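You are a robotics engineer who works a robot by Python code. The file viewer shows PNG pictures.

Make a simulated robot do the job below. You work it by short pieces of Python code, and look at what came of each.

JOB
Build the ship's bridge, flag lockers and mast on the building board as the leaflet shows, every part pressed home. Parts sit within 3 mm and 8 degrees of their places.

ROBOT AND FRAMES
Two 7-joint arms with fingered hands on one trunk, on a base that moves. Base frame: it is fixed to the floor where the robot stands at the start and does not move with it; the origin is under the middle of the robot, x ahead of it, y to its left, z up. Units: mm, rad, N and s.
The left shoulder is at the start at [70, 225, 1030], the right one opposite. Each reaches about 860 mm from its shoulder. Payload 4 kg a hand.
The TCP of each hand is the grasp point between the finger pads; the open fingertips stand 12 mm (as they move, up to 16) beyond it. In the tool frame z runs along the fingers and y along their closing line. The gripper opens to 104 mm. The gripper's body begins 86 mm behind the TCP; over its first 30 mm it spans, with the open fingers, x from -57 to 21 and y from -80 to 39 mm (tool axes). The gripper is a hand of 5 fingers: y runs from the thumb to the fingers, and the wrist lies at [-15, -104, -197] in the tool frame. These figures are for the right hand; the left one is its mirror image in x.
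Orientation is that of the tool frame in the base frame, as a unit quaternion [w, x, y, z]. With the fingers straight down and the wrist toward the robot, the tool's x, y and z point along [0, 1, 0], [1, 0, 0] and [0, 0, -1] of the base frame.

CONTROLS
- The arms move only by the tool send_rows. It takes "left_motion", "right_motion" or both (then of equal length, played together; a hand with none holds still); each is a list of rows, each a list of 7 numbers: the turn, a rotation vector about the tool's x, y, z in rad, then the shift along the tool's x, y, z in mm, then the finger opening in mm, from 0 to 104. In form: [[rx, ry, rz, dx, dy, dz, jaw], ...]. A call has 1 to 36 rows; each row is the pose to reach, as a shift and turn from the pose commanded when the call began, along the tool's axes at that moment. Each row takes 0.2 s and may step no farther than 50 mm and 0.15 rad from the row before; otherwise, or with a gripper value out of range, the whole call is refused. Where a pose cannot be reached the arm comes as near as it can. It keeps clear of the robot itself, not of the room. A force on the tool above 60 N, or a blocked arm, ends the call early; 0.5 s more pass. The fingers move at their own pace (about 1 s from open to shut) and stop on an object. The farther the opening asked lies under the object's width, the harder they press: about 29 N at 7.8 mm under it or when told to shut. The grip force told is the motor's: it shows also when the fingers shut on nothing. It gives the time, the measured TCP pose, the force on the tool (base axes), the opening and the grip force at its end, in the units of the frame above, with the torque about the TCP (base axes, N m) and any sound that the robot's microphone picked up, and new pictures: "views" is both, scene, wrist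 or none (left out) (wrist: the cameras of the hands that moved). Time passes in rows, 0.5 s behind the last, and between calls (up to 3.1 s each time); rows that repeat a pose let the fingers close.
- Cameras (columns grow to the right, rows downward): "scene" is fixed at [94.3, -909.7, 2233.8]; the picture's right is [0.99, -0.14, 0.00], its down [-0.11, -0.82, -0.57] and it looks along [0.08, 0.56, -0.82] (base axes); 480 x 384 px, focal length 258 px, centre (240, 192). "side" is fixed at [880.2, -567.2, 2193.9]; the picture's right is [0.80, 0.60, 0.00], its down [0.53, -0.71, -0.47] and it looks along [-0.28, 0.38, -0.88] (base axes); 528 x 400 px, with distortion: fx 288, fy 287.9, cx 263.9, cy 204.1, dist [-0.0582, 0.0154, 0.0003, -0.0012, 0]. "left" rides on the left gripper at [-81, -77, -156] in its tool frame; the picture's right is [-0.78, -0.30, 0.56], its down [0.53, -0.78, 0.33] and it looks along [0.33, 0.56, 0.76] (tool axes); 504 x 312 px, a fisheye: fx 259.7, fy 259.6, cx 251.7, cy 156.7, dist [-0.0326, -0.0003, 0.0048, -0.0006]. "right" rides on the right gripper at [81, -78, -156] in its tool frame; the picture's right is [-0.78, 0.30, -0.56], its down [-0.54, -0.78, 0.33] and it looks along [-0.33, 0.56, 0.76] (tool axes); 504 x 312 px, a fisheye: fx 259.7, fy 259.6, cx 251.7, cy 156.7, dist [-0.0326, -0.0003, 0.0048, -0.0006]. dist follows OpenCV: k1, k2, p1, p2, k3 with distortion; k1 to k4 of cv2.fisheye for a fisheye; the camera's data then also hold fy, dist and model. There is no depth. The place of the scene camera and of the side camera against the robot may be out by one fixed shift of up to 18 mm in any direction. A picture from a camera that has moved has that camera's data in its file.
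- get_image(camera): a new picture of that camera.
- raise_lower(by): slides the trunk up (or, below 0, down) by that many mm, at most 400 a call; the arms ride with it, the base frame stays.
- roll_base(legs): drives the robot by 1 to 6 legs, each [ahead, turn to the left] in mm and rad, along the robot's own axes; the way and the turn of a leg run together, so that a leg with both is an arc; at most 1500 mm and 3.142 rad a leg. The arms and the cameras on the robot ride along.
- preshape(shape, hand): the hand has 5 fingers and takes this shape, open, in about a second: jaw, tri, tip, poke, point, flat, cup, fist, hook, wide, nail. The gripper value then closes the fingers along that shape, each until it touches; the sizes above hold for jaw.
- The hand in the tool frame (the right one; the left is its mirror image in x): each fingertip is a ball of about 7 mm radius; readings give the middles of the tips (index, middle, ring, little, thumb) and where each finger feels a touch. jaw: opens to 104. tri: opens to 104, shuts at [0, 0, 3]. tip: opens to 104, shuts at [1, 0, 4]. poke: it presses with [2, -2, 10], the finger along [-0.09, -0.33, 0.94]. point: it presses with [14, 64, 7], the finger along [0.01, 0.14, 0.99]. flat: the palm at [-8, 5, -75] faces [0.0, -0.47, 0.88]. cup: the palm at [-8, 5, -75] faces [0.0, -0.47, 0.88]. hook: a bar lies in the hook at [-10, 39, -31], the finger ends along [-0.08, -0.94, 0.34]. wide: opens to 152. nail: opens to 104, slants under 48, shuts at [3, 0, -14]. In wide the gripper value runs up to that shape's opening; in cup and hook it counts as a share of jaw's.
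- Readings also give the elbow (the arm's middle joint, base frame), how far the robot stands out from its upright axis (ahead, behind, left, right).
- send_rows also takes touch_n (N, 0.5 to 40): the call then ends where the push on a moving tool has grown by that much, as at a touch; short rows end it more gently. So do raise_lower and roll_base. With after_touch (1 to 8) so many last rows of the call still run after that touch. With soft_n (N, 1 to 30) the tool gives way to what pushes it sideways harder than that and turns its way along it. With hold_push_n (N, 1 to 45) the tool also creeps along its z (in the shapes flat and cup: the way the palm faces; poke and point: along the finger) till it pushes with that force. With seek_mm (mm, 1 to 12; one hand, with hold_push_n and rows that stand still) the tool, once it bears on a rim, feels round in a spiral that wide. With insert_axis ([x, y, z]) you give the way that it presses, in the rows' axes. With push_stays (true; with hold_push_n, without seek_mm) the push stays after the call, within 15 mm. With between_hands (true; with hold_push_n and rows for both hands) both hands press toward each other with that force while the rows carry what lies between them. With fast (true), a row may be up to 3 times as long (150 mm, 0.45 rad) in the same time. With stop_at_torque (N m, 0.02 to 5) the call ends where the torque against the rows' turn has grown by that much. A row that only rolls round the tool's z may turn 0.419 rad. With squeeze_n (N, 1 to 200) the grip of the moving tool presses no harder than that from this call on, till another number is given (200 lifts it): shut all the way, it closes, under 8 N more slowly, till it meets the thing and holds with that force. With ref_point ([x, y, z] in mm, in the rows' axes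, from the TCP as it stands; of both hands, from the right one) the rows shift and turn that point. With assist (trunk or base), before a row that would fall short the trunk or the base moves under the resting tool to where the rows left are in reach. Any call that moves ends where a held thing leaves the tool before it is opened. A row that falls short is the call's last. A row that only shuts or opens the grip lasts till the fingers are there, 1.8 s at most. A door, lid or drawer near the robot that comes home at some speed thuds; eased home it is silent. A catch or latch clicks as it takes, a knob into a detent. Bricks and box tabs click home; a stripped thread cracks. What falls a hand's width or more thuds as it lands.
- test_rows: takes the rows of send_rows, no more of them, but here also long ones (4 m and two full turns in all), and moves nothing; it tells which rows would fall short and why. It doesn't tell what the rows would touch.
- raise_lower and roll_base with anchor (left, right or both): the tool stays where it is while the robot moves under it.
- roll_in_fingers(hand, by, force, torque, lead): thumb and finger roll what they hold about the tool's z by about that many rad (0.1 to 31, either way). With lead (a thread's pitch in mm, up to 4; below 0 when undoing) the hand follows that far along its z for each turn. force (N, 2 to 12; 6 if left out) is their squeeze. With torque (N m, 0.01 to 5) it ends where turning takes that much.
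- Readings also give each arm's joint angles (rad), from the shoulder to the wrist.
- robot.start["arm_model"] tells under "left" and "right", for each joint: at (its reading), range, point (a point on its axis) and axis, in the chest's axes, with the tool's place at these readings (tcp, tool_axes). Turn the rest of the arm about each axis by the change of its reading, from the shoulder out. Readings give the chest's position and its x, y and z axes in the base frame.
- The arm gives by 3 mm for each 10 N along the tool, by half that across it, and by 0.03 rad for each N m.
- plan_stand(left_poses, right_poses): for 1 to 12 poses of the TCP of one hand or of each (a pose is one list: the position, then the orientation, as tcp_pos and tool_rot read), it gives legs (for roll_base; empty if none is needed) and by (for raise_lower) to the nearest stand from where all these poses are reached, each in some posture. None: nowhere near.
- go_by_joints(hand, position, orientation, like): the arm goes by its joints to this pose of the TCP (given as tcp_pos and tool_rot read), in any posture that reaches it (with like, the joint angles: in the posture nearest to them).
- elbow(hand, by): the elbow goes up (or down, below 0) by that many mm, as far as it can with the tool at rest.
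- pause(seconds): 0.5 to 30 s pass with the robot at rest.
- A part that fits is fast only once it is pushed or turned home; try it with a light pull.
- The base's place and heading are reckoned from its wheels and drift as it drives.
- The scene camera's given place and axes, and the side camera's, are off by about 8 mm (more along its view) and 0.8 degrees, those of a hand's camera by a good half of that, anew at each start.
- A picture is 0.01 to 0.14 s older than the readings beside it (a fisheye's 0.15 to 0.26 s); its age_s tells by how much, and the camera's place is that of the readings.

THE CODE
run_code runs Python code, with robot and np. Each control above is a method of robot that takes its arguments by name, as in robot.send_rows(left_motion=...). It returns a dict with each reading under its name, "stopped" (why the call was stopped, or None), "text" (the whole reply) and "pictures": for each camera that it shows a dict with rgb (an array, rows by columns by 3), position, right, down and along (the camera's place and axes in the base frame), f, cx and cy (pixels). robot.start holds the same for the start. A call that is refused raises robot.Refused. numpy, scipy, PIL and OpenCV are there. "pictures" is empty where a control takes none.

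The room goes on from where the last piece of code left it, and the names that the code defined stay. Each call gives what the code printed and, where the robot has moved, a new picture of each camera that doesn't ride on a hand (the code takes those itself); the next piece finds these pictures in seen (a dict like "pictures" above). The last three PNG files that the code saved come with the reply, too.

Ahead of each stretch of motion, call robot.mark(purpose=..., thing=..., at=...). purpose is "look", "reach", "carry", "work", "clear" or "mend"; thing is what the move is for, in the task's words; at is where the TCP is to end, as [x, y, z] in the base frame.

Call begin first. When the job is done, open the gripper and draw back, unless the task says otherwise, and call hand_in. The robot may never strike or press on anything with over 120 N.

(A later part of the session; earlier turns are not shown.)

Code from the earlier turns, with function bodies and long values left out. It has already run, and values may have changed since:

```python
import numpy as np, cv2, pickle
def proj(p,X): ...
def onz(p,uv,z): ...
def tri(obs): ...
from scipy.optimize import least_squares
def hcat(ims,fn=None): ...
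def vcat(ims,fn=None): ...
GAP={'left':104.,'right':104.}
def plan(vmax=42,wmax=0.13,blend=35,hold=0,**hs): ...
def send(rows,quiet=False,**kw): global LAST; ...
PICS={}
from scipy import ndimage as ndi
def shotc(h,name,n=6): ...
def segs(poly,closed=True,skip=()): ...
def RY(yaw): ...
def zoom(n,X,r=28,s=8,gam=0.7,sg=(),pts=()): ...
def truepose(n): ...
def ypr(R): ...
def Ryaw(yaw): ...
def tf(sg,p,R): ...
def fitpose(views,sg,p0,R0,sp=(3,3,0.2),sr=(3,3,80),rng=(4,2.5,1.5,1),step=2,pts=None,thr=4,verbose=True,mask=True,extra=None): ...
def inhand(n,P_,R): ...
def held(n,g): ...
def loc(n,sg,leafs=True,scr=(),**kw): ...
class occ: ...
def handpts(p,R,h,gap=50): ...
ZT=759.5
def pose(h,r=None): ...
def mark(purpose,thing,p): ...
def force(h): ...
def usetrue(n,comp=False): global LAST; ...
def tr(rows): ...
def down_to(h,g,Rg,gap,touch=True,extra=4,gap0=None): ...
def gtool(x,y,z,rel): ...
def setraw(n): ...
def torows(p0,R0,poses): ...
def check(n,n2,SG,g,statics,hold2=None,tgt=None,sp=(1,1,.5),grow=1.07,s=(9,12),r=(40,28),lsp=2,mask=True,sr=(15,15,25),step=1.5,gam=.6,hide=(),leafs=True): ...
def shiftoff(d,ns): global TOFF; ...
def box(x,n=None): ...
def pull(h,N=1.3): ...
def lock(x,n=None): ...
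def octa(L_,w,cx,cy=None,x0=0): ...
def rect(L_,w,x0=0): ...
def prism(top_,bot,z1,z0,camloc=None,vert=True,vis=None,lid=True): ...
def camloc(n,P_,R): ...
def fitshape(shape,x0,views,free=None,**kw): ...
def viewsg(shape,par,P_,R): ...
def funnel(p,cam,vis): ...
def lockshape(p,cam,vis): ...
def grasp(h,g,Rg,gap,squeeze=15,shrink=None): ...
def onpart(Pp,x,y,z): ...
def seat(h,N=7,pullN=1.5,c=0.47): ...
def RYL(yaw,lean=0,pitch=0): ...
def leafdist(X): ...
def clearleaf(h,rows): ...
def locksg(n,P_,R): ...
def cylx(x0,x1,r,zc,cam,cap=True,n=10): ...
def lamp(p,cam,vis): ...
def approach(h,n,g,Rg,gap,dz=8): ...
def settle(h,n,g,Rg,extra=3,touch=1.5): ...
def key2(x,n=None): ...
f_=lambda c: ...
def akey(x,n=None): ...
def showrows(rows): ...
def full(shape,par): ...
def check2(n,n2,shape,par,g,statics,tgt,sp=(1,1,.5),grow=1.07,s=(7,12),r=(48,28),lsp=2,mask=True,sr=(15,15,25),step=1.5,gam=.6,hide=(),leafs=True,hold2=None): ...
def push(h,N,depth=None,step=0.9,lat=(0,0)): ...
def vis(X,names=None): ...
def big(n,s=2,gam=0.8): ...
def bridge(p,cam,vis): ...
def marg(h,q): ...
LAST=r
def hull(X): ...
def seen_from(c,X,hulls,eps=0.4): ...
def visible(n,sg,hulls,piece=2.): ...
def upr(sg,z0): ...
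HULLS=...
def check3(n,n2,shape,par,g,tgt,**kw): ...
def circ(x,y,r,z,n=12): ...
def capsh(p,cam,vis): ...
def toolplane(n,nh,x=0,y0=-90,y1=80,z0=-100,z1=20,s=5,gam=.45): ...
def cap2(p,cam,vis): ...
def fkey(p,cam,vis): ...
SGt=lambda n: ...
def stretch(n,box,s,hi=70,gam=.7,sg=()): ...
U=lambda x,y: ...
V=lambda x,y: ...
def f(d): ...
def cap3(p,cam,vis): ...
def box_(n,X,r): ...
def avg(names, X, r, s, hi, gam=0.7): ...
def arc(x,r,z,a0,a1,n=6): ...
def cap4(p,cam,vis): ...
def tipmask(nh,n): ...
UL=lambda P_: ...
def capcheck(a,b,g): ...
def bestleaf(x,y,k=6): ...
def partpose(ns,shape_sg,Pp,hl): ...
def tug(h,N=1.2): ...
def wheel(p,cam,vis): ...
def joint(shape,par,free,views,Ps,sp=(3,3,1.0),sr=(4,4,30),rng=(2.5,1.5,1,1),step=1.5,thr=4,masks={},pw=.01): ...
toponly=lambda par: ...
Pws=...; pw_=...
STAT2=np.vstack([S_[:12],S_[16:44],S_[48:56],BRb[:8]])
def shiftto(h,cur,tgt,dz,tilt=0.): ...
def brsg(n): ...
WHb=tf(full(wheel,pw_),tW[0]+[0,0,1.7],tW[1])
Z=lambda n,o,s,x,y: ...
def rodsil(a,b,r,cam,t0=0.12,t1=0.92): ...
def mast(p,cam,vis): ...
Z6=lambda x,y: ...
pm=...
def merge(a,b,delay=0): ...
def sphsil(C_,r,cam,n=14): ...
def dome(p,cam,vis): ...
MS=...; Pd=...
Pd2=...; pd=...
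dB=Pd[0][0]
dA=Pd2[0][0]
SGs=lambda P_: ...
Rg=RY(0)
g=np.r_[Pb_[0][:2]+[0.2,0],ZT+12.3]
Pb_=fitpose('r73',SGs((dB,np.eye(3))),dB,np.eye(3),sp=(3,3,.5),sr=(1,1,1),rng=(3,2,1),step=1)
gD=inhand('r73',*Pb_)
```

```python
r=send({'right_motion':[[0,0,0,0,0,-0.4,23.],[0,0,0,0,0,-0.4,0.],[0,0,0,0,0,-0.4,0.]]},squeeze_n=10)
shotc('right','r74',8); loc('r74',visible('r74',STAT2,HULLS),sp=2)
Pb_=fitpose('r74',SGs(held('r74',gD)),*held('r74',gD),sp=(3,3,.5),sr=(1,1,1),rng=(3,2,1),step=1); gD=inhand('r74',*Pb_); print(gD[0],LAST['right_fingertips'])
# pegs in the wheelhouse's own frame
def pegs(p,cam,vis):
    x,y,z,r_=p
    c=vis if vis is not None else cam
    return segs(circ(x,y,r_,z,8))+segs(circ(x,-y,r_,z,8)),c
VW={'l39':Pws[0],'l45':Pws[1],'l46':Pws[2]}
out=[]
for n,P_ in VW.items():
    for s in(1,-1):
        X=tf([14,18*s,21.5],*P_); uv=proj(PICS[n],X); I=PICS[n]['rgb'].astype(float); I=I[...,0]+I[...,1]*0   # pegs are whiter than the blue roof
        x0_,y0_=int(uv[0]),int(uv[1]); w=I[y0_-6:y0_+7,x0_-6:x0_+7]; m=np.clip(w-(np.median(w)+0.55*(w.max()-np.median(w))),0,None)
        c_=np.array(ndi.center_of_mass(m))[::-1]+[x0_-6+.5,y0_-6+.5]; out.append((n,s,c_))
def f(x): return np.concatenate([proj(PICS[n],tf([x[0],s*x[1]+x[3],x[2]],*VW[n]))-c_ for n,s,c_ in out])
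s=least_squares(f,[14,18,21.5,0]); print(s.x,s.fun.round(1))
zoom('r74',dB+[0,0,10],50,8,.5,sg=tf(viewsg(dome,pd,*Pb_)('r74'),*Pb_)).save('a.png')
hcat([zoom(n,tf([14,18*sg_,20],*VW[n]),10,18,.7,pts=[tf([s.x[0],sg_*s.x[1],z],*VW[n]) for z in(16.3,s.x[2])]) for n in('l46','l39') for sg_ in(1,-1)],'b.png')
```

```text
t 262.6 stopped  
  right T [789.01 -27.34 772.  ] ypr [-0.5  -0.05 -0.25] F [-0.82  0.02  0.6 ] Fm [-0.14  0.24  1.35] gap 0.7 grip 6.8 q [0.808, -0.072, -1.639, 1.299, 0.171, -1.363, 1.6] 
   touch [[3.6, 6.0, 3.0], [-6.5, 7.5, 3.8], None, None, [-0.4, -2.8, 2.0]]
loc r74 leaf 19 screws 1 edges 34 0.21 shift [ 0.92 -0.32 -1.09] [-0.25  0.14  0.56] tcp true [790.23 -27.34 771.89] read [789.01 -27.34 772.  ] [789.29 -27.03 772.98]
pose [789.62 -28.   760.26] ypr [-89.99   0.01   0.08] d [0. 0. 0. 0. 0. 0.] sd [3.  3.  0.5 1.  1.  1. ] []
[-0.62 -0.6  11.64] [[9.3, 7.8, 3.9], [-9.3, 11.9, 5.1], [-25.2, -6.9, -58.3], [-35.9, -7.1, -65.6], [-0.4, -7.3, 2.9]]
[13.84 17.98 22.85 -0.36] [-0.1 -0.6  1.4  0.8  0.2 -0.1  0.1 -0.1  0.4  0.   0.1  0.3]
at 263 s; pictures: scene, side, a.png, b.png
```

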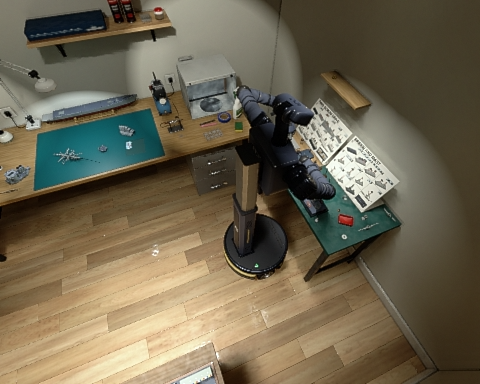

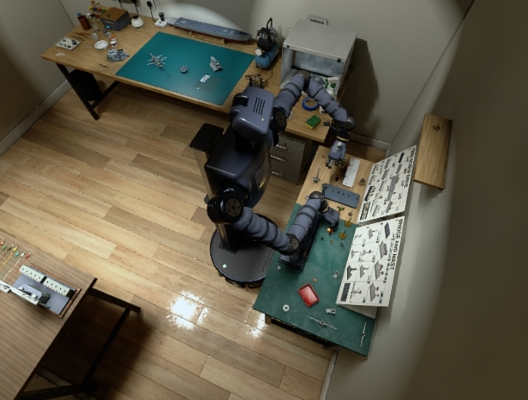

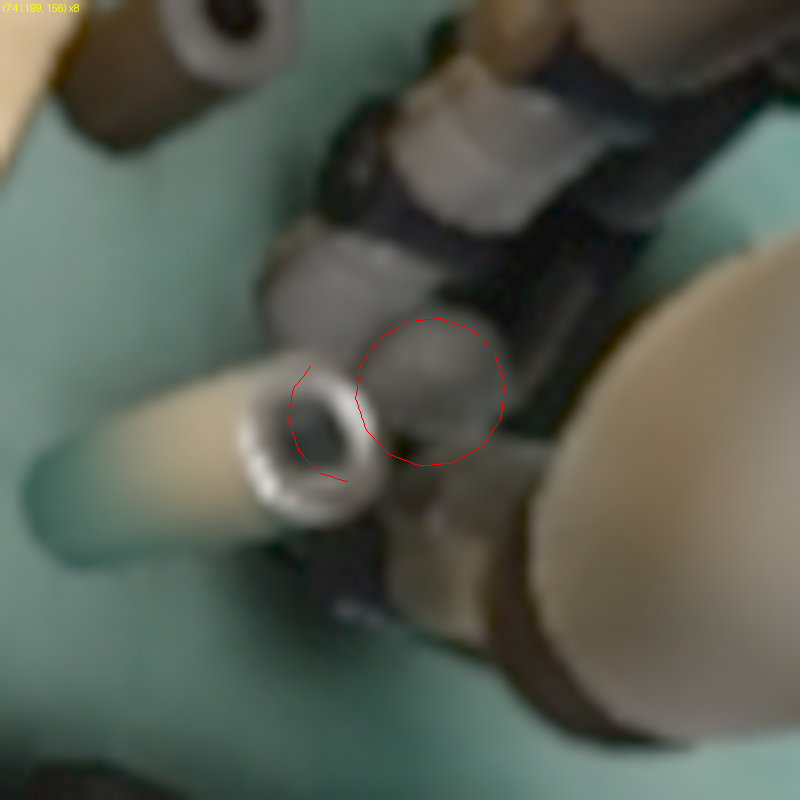

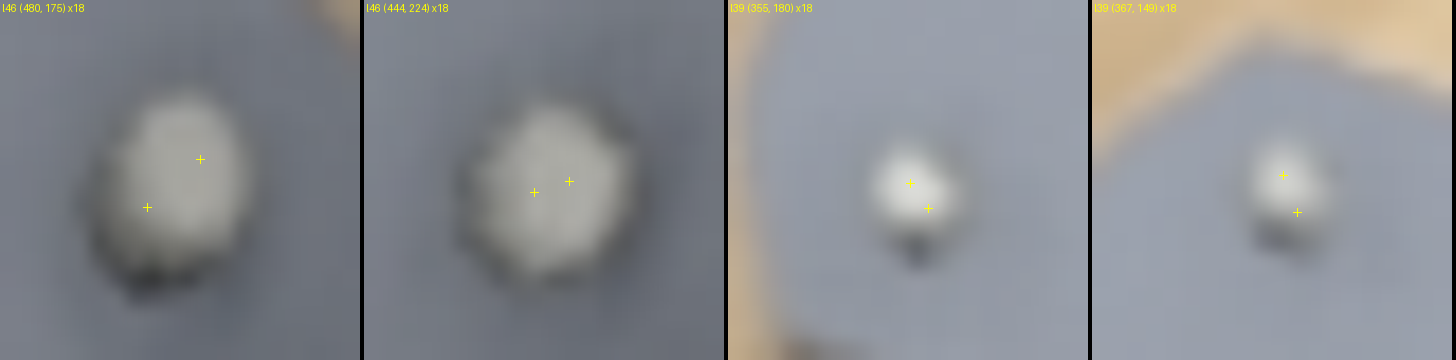

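```python
import inspect
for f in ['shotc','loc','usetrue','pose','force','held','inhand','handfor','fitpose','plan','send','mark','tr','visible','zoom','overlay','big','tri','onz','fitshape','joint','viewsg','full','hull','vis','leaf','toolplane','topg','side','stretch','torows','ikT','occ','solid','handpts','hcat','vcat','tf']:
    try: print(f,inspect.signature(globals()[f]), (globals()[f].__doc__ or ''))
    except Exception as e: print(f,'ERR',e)
print(GAP,pose('right'),pose('left'))
print(gD,pd,pm,pw_)
print([k for k in LAST.keys()])
shotc('right','r75',4)
```

```text
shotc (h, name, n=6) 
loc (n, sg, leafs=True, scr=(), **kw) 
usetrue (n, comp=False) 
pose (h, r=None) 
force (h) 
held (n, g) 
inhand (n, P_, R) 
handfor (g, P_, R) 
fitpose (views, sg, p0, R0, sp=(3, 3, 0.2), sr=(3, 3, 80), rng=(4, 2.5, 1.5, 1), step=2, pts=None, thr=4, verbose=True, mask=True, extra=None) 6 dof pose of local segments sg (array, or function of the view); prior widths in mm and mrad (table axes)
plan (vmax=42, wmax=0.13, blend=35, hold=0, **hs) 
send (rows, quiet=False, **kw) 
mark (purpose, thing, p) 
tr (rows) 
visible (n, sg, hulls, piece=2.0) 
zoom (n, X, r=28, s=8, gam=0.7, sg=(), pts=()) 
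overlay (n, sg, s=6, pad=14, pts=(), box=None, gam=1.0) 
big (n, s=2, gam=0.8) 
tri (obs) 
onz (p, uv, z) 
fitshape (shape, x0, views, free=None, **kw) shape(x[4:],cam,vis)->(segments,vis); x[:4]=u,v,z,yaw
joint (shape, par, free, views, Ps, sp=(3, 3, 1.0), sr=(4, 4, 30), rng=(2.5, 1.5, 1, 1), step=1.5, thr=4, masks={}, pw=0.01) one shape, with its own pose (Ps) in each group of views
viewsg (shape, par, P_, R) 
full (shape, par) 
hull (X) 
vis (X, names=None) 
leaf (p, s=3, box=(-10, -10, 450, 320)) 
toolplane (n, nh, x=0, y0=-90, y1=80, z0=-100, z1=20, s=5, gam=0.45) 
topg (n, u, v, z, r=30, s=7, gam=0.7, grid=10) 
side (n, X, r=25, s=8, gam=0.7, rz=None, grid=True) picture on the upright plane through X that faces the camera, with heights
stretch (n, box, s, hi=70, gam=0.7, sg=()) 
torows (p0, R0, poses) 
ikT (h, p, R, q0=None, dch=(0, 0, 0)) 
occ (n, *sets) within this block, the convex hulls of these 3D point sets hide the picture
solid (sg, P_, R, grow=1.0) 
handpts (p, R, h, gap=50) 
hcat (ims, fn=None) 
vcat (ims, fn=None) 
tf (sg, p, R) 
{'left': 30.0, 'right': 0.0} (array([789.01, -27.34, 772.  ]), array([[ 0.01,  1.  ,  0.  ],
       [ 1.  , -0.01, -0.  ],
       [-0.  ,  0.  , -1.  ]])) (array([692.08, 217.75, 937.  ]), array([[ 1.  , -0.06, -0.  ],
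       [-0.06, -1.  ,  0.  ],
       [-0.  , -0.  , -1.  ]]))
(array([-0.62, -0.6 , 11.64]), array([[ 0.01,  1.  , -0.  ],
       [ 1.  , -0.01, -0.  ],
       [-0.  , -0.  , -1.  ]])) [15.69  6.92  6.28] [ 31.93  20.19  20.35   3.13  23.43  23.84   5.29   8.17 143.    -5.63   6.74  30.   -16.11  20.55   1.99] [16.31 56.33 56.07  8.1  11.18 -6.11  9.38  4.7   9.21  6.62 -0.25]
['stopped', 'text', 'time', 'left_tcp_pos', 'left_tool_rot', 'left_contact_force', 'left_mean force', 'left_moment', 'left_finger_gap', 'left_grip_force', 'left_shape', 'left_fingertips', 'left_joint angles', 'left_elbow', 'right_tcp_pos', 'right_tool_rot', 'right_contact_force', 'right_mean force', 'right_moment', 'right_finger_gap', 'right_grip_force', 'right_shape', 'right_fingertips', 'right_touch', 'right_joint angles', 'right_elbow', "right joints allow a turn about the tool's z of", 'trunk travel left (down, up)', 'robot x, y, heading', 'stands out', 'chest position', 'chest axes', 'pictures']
at 263 s; pictures: none, as the robot has not moved
```

```python
P_,R_=held('r75',gD); print(P_,R_)
c=P_+[0,0,10]
a=zoom('r75',c,45,7,0.7,sg=tf(SGs((P_,R_))('r75'),P_,R_)); b=zoom('r75',c,45,7,0.7)
hcat([a,b],'a.png')
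big('r75',2).save('b.png') if hasattr(big('r75',2),'save') else None
print(LAST['text'])
```

```text
[788.68 -27.67 761.34] [[ 1.  0. -0.]
 [-0.  1. -0.]
 [ 0.  0.  1.]]
time: 262.6
left_tcp_pos: [610.1, 391.4, 937.0]
left_tool_rot: [0.0, 0.995, 0.102, -0.002]
left_contact_force: [-0.5, -0.5, -0.4]
left_mean force: [-0.1, -0.29, 0.57]
left_moment: [0.0, 0.01, 0.0]
left_finger_gap: 30.0
left_grip_force: 0.0
left_shape: tri
left_fingertips: [[-9.6, 22.0, 4.3], [9.1, 22.0, 4.1], [24.5, -7.3, -55.9], [35.7, -8.0, -62.4], [0.6, -23.6, 3.2]]
left_joint angles: [0.719, 1.531, -1.115, 1.84, 2.131, -1.114, -1.587]
left_elbow: [315.1, 498.8, 1250.2]
right_tcp_pos: [767.9, 180.3, 772.0]
right_tool_rot: [0.002, 0.611, 0.792, -0.001]
right_contact_force: [-0.8, -0.2, 0.6]
right_mean force: [-0.2, 0.19, 1.35]
right_moment: [-0.01, 0.0, 0.01]
right_finger_gap: 0.7
right_grip_force: 6.8
right_shape: tri
right_fingertips: [[9.3, 7.8, 3.9], [-9.3, 11.9, 5.1], [-25.2, -6.9, -58.3], [-35.9, -7.1, -65.6], [-0.4, -7.3, 2.9]]
right_touch: [[3.6, 6.0, 3.0], [-6.5, 7.5, 3.8], -, -, [-0.4, -2.8, 2.0]]
right_joint angles: [0.808, -0.072, -1.639, 1.299, 0.171, -1.363, 1.6]
right_elbow: [706.2, -160.4, 1045.1]
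right joints allow a turn about the tool's z of: [0.349, -1.222]
trunk travel left (down, up): [-763.0, 177.0]
robot x, y, heading: [362.6, -62.7, 0.262]
stands out: [506.0, 270.0, 615.0, 308.0]
chest position: [363.0, -63.5, 1268.2]
chest axes: [[0.9674, 0.2532, 0.0], [-0.2532, 0.9674, -0.0002], [-0.0001, 0.0002, 1.0]]
at 263 s; pictures: a.png, b.png
```

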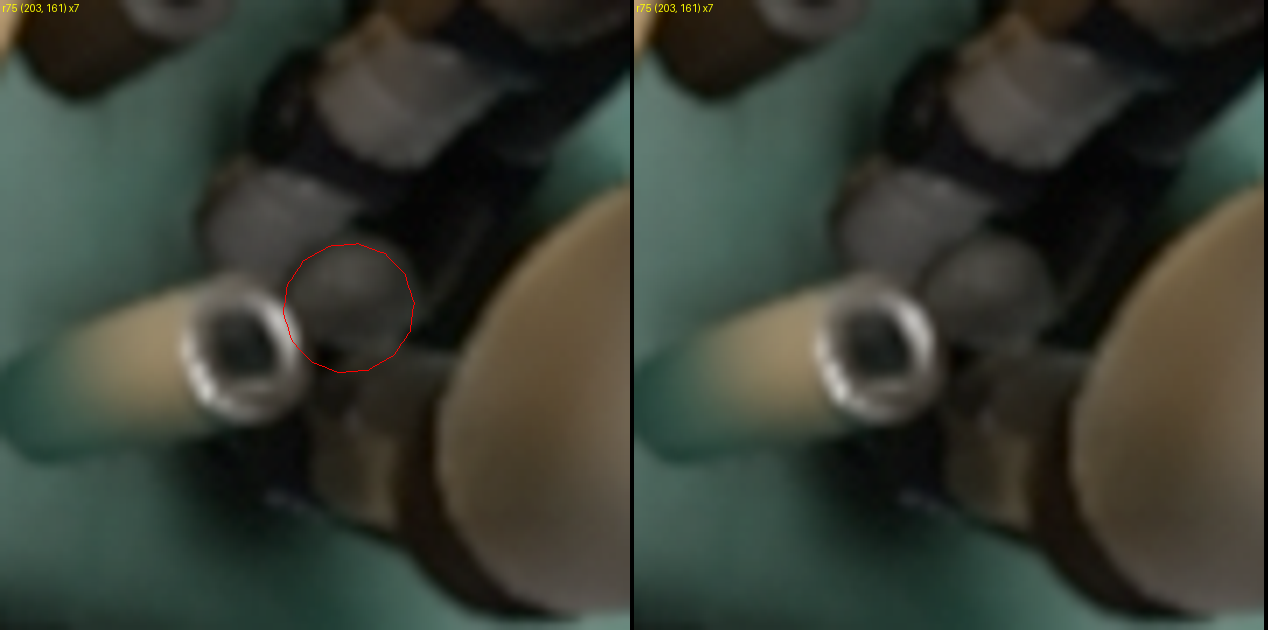

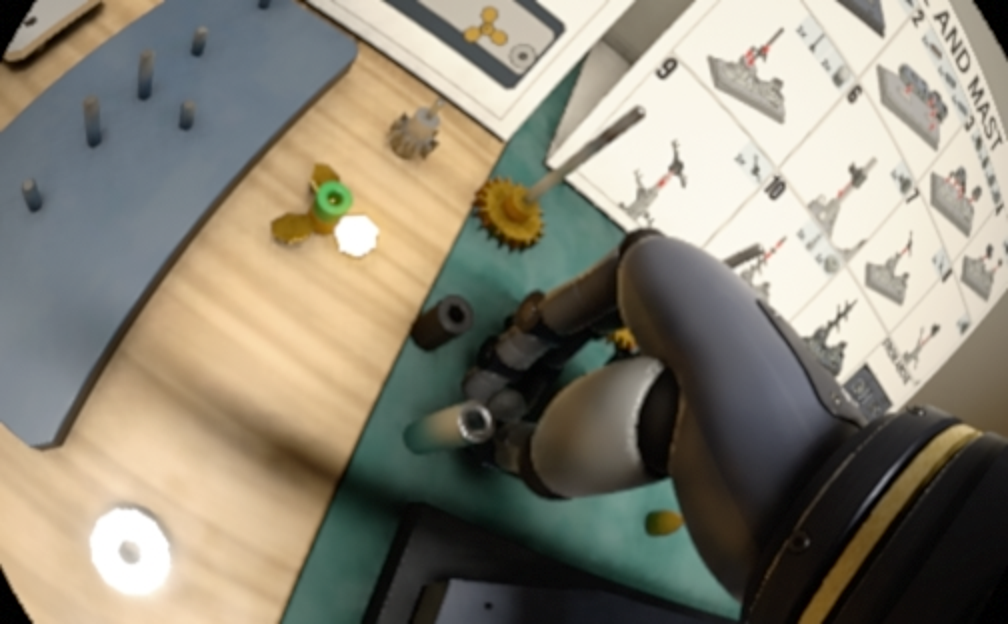

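```python
print(pose('right')[0],truepose('r75')[0],truepose('r74')[0],pose('right')[0])
P0=(truepose('r75')[0]+truepose('r75')[1]@np.array([-1.6,3.3,11.64]),np.eye(3))
Pf=fitpose('r75',SGs(P0),*P0,sp=(2,2,0.7),sr=(1,1,1),rng=(2.5,1.5,1),step=1,mask=False,thr=1.5)
print(Pf[0]); print(inhand('r75',*Pf)[0])
c=Pf[0]+[0,0,10]
a=zoom('r75',c,30,10,0.6,sg=tf(SGs(Pf)('r75'),*Pf)); b=zoom('r75',c,30,10,0.6)
hcat([a,b],'a.png')
shotc('left','l66',4)
hcat([zoom('l66',np.array([676,-90,870]),50,10,0.8)],'b.png')
```

```text
[789.01 -27.34 772.  ] [789.28 -27.02 772.98] [790.23 -27.34 771.89] [789.01 -27.34 772.  ]
pose [790.46 -28.13 761.05] ypr [-90.  -0.   0.] d [-2.11  0.54 -0.29 -0.   -0.01  0.  ] sd [0.38 0.4  0.65 1.   1.   1.  ] [(29, 0.3)]
[790.46 -28.13 761.05]
[-1.07  1.18 11.93]
at 263 s; pictures: a.png, b.png
```

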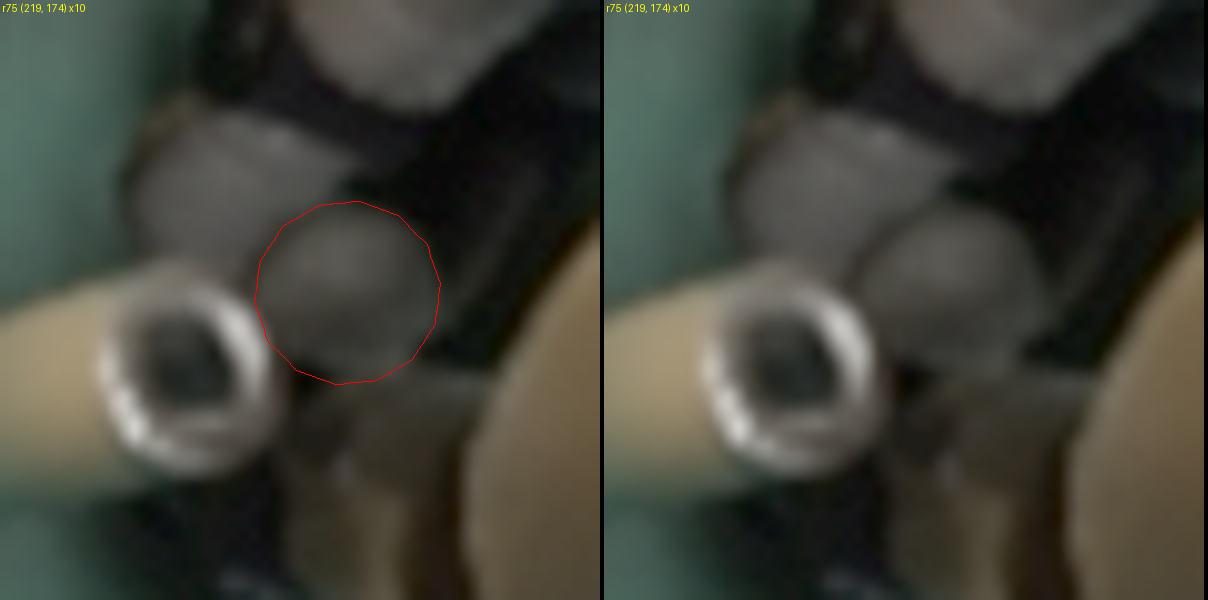

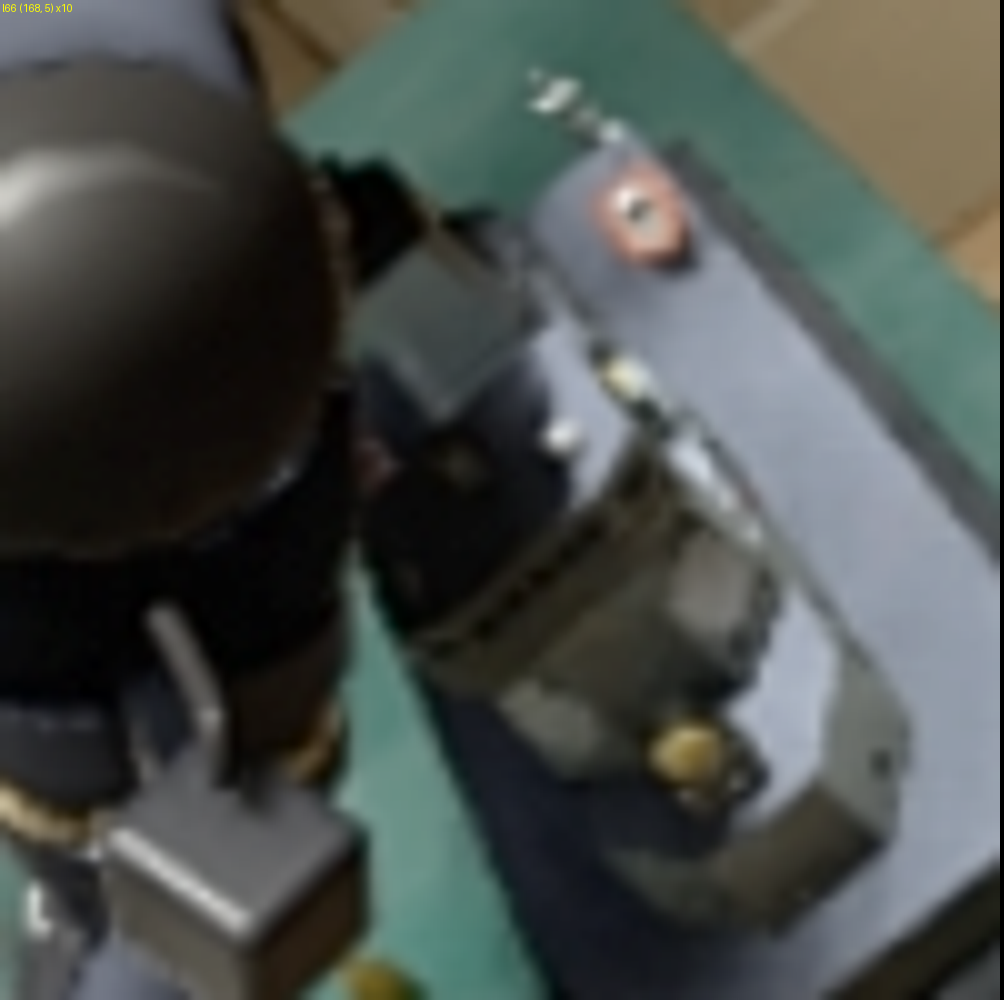

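```python
gD=(np.array([-1.2,1.6,12.2]),gD[1])
WHp=(np.array([676.4,-98.3,853.5]),Ryaw(-0.77))
pegS=onpart(WHp,13.9,-18,16.3); pegP=onpart(WHp,13.9,18,16.3); print(pegS,pegP)
Rh=RY(3); hp=pegS+[0,0,14]-Rh@gD[0]; print(hp)
p0,R0=pose('right')
rows=plan(right=[(p0+[0,0,45],R0,0),(np.array([765,-42,895.]),RY(1),0),(hp+[8,5,12],Rh,0),(hp,Rh,0)],hold=2,blend=25,vmax=30)
showrows(rows); print(tr(rows))
```

```text
[694.59 -84.64 869.8 ] [658.59 -84.16 869.8 ]
[692.92 -83.53 896.  ]
   789    -27    788     -0     -0     -0      0
   789    -28    812     -0     -0     -0      0
   782    -32    840     -0     -0     -0      0
   774    -37    866      0     -0     -0      0
   764    -42    891      1     -0     -0      0
   742    -55    900      2      0      0      0
   718    -69    904      2      0      0      0
   700    -79    904      3      0      0      0
   693    -84    896      3      0      0      0
   693    -84    896      3      0      0      0
   693    -84    896      3      0      0      0
11 rows; every row is in reach
True
at 263 s; pictures: scene, side
```

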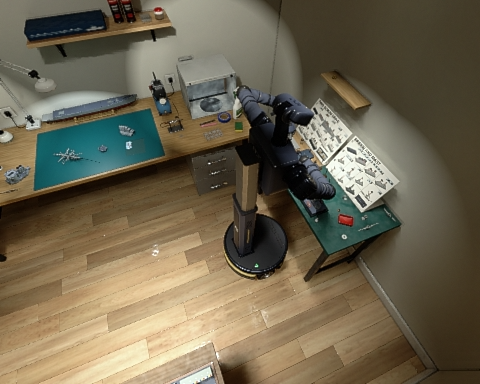

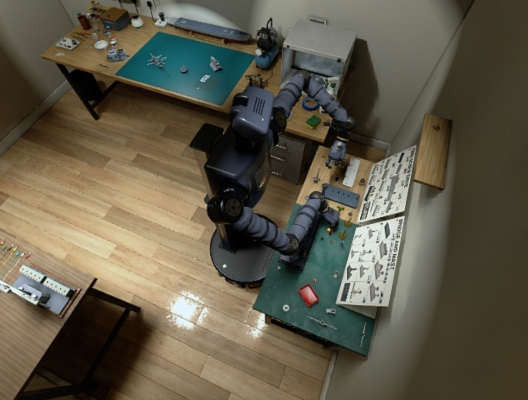

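```python
mark('carry','white dome',pegS-Rh@gD[0])
r=send(rows); shotc('right','r76',4); shotc('left','l67',4)
print(LAST['right_fingertips'],LAST['right_touch'])
big('r76',2).save('b.png')
X=pegS+[0,0,10]
hcat([zoom('r76',X,50,7,0.6),zoom('l67',X,30,11,0.7)],'a.png')
```

```text
t 265.0 stopped  
  right T [694.99 -84.28 897.2 ] ypr [ 3.03 -0.03  0.16] F [-0.27 -0.24 -0.2 ] Fm [ 0.01 -0.44 -0.51] gap 2.6 grip 7.0 q [0.871, 0.133, -1.613, 2.007, 0.225, -1.819, 1.632] 
   touch [[3.6, 6.5, 2.4], [-6.4, 8.6, 2.6], None, None, [0.2, -3.1, 1.6]]
[[7.9, 5.5, 3.9], [-8.6, 11.1, 3.6], [-24.9, -4.8, -65.7], [-37.2, -4.8, -71.0], [-0.4, -7.3, 2.9]] [[3.6, 6.5, 2.4], [-6.4, 8.6, 2.6], None, None, [0.2, -3.1, 1.6]]
at 265 s; pictures: scene, side, b.png, a.png
```

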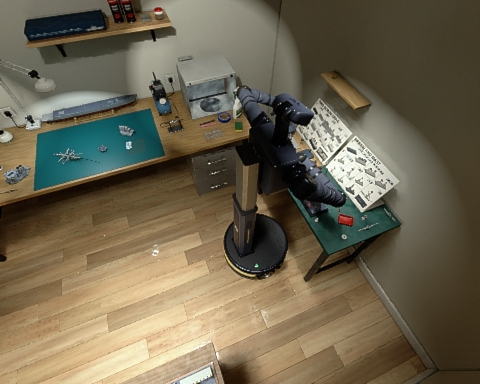

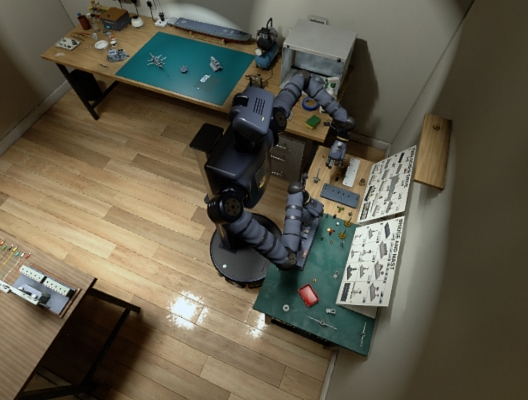

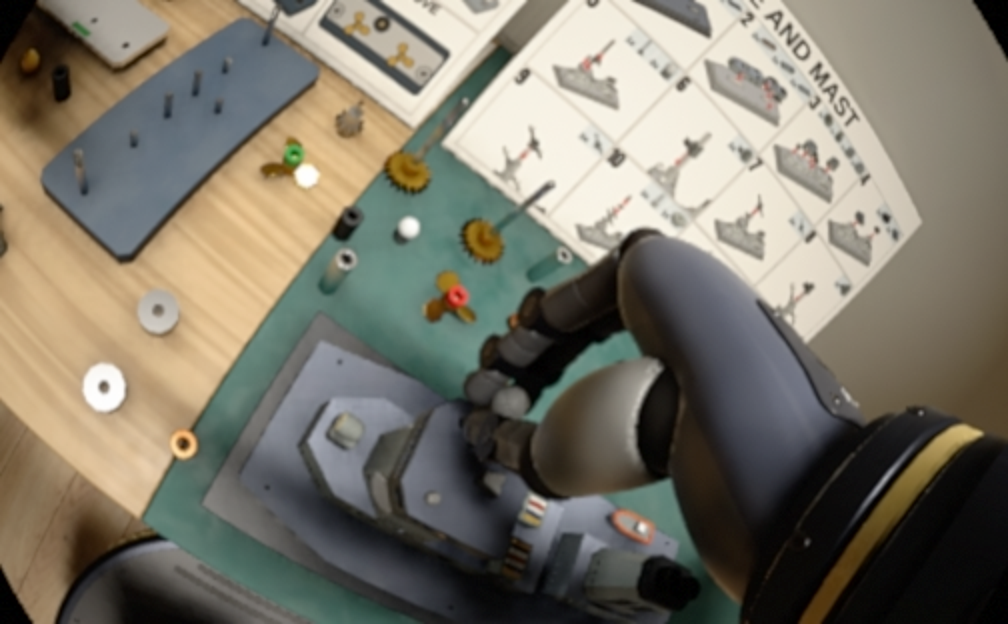

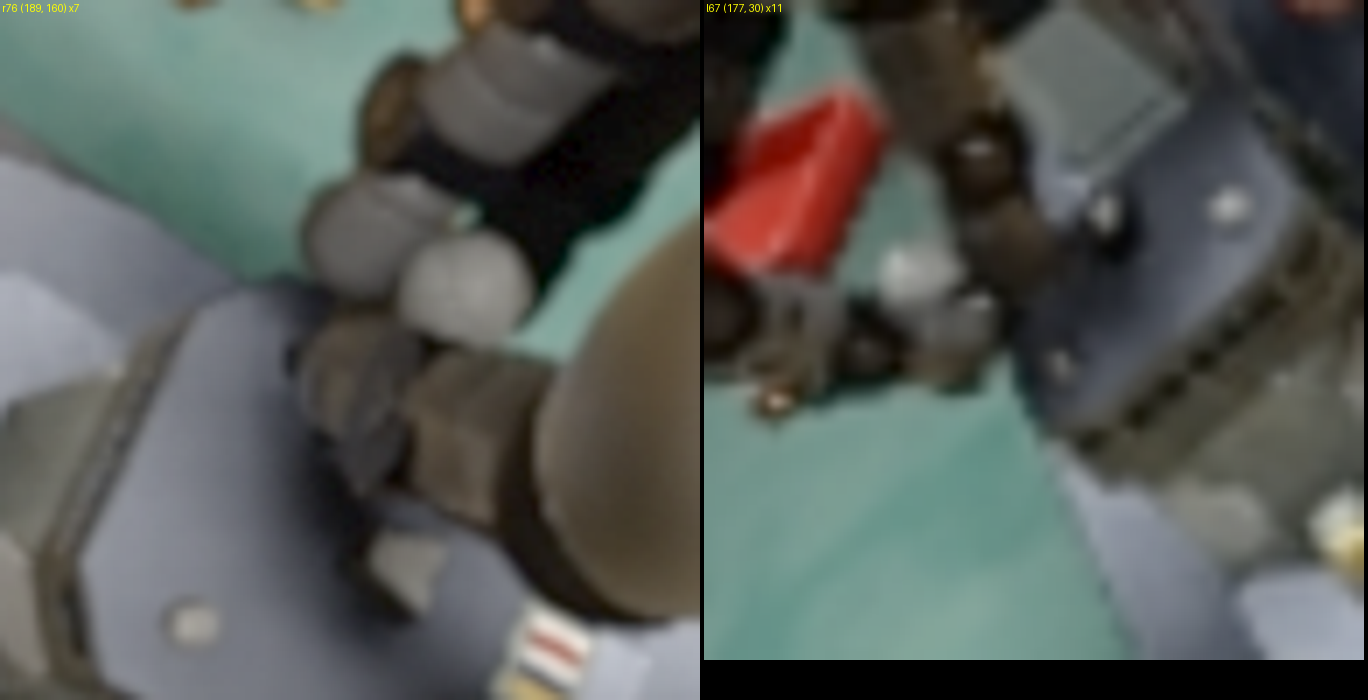

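```python
print(type(STAT2),np.shape(STAT2),np.shape(WHb))
Wfull=full(wheel,pw_); print(Wfull.shape)
print(np.array(WHb).reshape(-1,3).min(0),np.array(WHb).reshape(-1,3).max(0))
def locw(n,others=(),sp=2,rng=(4,2.5,1.5,1)):
    hp_=[]
    for m in others: hp_+=list(handpts(*truepose(m),PICS[m]['hand'],PICS[m]['gap']))
    with occ(n,*hp_): loc(n,visible(n,STAT2,HULLS),True,sp=sp,rng=rng)
locw('r76'); print(truepose('r76')[0],ypr(truepose('r76')[1]))
locw('l67',['r76']); print(truepose('l67')[0])
hp_=handpts(*truepose('r76'),'right',3)
with occ('l67',*hp_[:2]): Pw=fitpose(['r76','l67'],viewsg(wheel,pw_,*WHp),*WHp,sp=(1.5,1.5,1.5),sr=(5,5,15),rng=(2.5,1.5,1),step=1.5)
X=WHp[0]+[0,0,16]
SGw=viewsg(wheel,pw_,*Pw)
hcat([zoom(m,X,r_,s_,0.7,sg=tf(SGw(m),*Pw),pts=[onpart(Pw,13.9,y,22.3) for y in(18,-18)]) for m,r_,s_ in(('r76',55,6),('l67',33,10))],'a.png')
```

```text
<class 'numpy.ndarray'> (56, 2, 3) (16, 2, 3)
(16, 2, 3)
[ 647.81 -127.02  853.46] [704.93 -69.67 876.4 ]
loc r76 leaf 23 screws 4 edges 208 0.2 shift [ 0.37 -1.85 -0.36] [ 2.08 -0.63 -0.7 ] tcp true [695.7  -84.53 896.01] read [694.99 -84.28 897.2 ] [695.3  -82.95 896.48]
[695.7  -84.53 896.01] [ 2.96 -0.15  0.31]
loc l67 leaf 4 screws 3 edges 95 0.14 shift [-1.23  0.28  0.07] [ 2.44 -0.99 -0.6 ] tcp true [691.24 217.48 937.9 ] read [692.3  217.79 936.9 ] [692.35 216.84 937.95]
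[691.24 217.48 937.9 ]
pose [676.52 -98.63 852.3 ] ypr [-0.13  0.05 -0.18] d [ 0.12 -0.33 -1.2  -3.22  0.97 11.2 ] sd [0.1  0.12 0.27 3.8  4.11 4.05] [(132, 0.11), (55, 0.21)]
at 265 s; pictures: a.png
```

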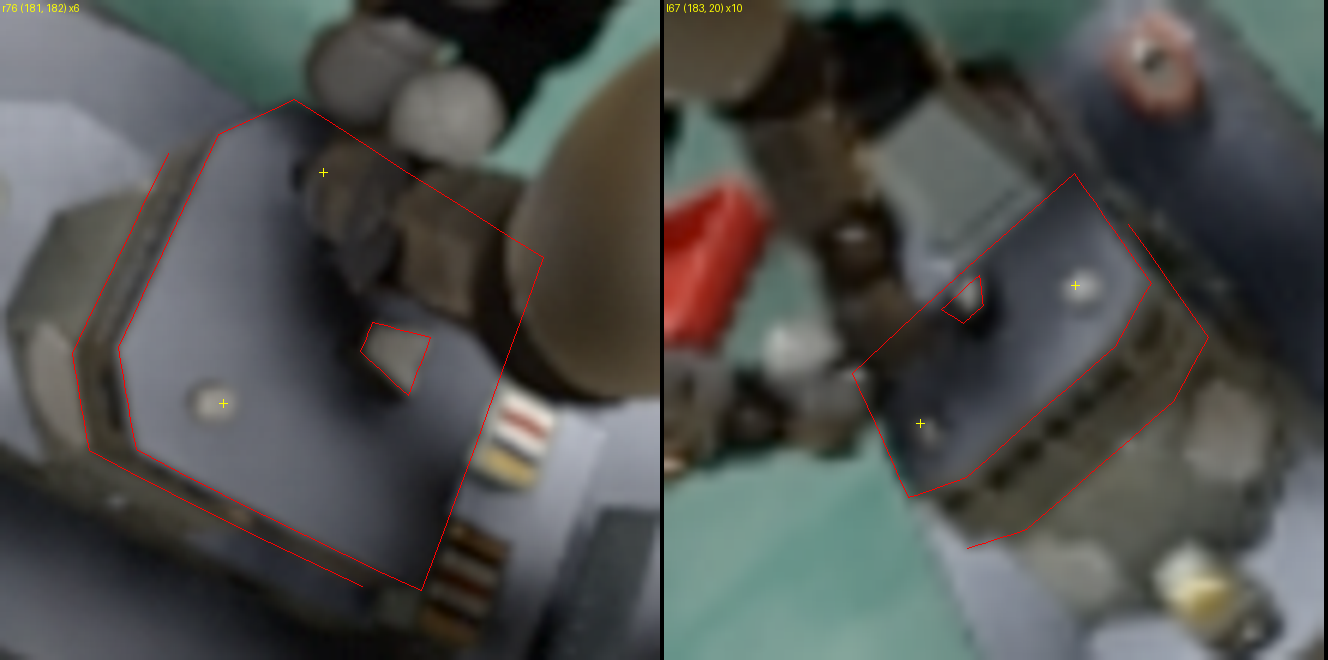

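```python
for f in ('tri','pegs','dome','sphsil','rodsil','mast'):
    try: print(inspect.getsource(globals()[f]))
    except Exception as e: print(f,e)
a=proj(PICS['r76'],onpart(Pw,13.9,18,22.3))+[-1.83,0]; b=proj(PICS['l67'],onpart(Pw,13.9,18,22.3))+[.6,.3]
try: print(tri([(PICS['r76'],a),(PICS['l67'],b)]))
except Exception as e: print(e); print(tri([('r76',a),('l67',b)]))
c=proj(PICS['l67'],onpart(Pw,13.9,-18,22.3))+[.8,.6]
for z in(872,873,874): print(z,onz(PICS['r76'],a,z),onz(PICS['l67'],b,z),onz(PICS['l67'],c,z))
H_=held('r76',gD); print(H_[0])
Pf=fitpose(['r76'],SGs(H_),*H_,sp=(2,2,0.5),sr=(1,1,1),rng=(2.5,1.5,1),step=1,mask=False,thr=2); print(inhand('r76',*Pf)[0])
Pf2=fitpose(['r76','l67'],SGs(H_),*Pf,sp=(2,2,2),sr=(1,1,1),rng=(2.,1.5,1),step=1,mask=False,thr=2); print(inhand('r76',*Pf2)[0])
ft=[truepose('r76')[0]+truepose('r76')[1]@np.array(t) for t in LAST['right_touch'] if t is not None]
X=Pf2[0]+[0,0,8]
vcat([hcat([zoom(m,X,r_,s_,0.6,sg=tf(viewsg(dome,pd,*Pf2)(m),*Pf2) if o else (),pts=ft if o else ()) for m,r_,s_ in(('r76',30,8),('l67',15,16))]) for o in(1,0)],'a.png')
```

```text
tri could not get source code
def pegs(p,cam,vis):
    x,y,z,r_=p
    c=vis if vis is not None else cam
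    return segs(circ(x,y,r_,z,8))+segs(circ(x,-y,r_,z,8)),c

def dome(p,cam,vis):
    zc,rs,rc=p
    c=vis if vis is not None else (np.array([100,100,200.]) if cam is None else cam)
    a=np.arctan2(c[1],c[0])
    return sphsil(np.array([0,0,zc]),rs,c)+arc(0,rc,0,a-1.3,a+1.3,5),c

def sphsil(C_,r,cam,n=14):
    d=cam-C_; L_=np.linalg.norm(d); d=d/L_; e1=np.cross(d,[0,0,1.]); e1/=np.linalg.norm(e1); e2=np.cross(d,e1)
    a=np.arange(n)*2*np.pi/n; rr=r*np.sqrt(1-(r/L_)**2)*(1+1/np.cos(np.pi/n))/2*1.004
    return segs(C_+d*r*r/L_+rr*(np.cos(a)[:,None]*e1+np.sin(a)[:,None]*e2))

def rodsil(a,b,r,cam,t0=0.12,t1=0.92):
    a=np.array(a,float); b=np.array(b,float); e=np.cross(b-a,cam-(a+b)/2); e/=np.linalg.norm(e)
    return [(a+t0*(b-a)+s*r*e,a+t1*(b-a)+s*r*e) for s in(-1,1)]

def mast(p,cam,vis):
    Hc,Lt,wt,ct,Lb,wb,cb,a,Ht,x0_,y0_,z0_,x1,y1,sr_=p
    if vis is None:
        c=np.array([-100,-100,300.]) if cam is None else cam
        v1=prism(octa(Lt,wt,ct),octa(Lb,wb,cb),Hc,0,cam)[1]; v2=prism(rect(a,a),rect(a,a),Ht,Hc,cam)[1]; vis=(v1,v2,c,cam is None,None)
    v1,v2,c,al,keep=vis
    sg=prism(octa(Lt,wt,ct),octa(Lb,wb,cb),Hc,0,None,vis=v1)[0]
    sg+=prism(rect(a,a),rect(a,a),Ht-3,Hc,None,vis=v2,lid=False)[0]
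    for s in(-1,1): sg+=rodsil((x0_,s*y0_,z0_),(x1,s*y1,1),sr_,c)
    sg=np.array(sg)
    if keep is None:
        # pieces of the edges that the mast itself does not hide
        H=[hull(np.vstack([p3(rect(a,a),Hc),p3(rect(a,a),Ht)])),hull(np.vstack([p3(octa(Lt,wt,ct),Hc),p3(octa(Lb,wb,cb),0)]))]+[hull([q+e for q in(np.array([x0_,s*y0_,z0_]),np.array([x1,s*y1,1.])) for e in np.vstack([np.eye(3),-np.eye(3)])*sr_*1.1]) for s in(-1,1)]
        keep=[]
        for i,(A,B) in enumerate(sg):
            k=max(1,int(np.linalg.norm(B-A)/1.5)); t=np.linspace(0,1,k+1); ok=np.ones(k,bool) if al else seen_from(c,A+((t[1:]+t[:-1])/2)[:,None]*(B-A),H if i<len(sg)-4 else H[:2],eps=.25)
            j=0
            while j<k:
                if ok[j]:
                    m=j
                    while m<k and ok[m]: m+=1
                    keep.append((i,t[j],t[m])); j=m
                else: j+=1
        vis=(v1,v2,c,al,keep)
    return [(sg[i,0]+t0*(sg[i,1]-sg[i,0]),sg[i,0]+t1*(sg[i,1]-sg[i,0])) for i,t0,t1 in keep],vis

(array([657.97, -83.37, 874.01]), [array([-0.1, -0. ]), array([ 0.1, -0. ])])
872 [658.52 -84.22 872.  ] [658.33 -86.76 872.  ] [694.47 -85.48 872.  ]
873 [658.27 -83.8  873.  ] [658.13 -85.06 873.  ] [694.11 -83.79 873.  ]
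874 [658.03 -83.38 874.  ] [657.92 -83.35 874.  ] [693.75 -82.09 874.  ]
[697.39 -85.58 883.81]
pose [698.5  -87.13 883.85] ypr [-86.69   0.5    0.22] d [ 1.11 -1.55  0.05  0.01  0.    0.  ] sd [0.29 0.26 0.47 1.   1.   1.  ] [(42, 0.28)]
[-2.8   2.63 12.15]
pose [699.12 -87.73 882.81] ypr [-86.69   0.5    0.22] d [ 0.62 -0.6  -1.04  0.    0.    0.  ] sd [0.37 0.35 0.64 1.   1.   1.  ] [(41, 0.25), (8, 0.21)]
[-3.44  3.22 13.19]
at 265 s; pictures: a.png
```

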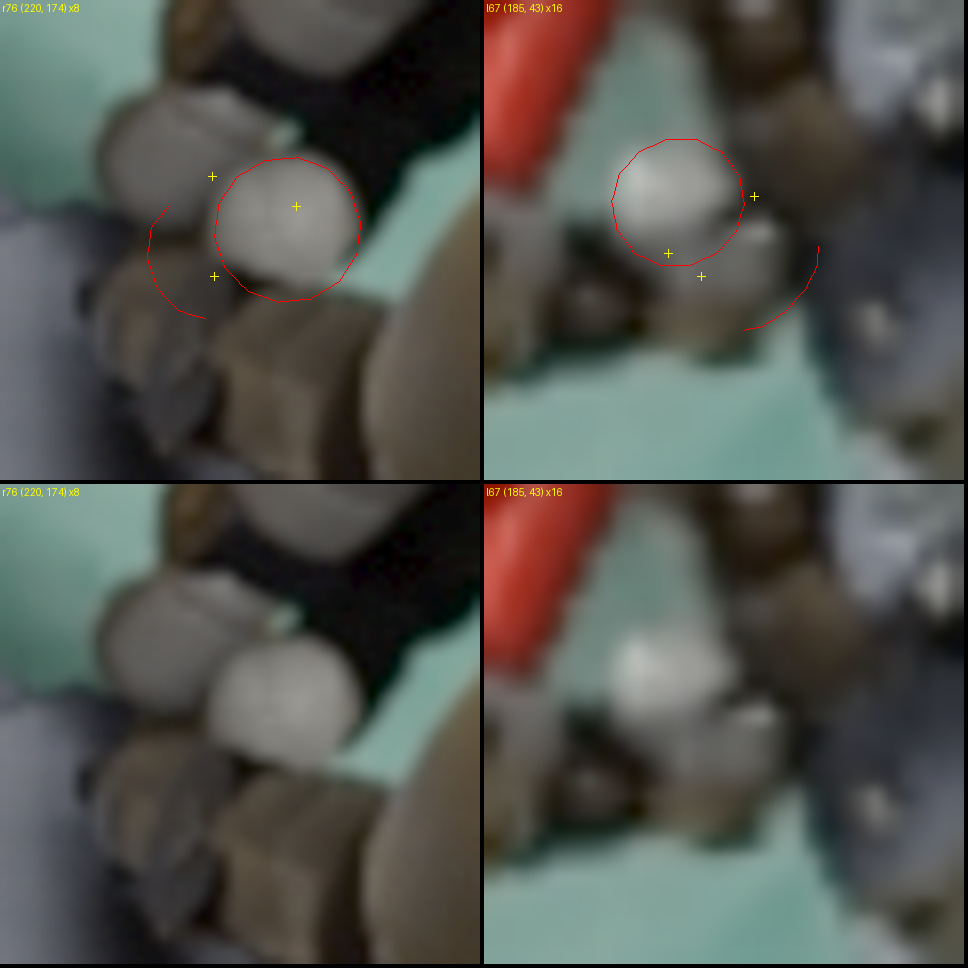

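```python
gD=(np.array([-2.4,3.0,12.2]),gD[1])
pegS=np.array([694.4,-84.2,868.8]); pegP=np.array([658.2,-83.7,868.8])
cur=held('r76',gD); print(cur[0])
shiftto('right',cur,(pegS,cur[1]),8.0)
shotc('right','r77',4); shotc('left','l68',4)
locw('r77'); locw('l68',['r77'])
def domecheck(a,b,tg,g):
    H_=held(a,g); print('held',H_[0]-tg)
    Pf=fitpose([a],SGs(H_),*H_,sp=(2,2,0.3),sr=(1,1,1),rng=(2.5,1.5,1),step=1,mask=False,thr=2,verbose=False); print('ball',Pf[0]-tg,inhand(a,*Pf)[0])
    Pw_=fitpose([a],viewsg(wheel,pw_,*Pw),*Pw,sp=(1.5,1.5,.3),sr=(3,3,5),rng=(2.5,1.5,1),step=1.5,verbose=False); print('wheelhouse',Pw_[0]-Pw[0])
    T_=np.array([t for t in LAST['right_touch'] if t is not None])
    if len(T_)==3:
        c=np.linalg.solve(2*(T_[1:,:2]-T_[0,:2]),(T_[1:,:2]**2).sum(1)-(T_[0,:2]**2).sum()); print('touch centre',c,np.linalg.norm(T_[0,:2]-c),T_[:,2])
    X=Pf[0]+[0,0,4]
    vcat([hcat([zoom(m,X,r_,s_,0.6,sg=np.vstack([tf(viewsg(dome,pd,*Pf)(m),*Pf),tf(viewsg(wheel,pw_,*Pw)(m),*Pw)]) if o else (),pts=[tg+[0,0,5.2]] if o else ()) for m,r_,s_ in((a,40,6),(b,20,12))]) for o in(1,0)],'a.png')
    return Pf
Pf=domecheck('r77','l68',pegS,gD)
```

```text
[698.85 -86.71 883.81]
shift [-4.45  2.51 -7.01] turn [0. 0. 0.]
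t 266.1 stopped  
  right T [689.7  -80.88 888.1 ] ypr [3.03 0.04 0.25] F [-0.03 -0.1   0.  ] Fm [ 0.06  0.08 -0.16] gap 2.6 grip 6.3 q [0.855, 0.126, -1.628, 1.997, 0.206, -1.812, 1.641] 
   touch [[4.6, 5.8, 2.1], [-5.9, 7.7, 2.7], None, None, [0.3, -2.8, 1.9]]
loc r77 leaf 24 screws 3 edges 198 0.16 shift [-0.25 -1.23 -0.18] [0.07 0.27 0.04] tcp true [690.39 -81.6  887.74] read [689.7  -80.88 888.1 ] [690.69 -80.38 887.95]
loc l68 leaf 4 screws 3 edges 99 0.17 shift [-0.41  1.22 -0.55] [ 0.12  0.06 -2.23] tcp true [691.74 217.81 937.4 ] read [692.27 217.69 937.  ] [692.34 216.74 937.96]
held [-0.87  0.41  6.73]
ball [-1.43 -0.08  6.78] [-2.86  2.42 12.15]
wheelhouse [-0.03  0.04  0.08]
touch centre [-1.26  3.36] 6.352519321162977 [2.1 2.7 1.9]
at 266 s; pictures: scene, side, a.png
```

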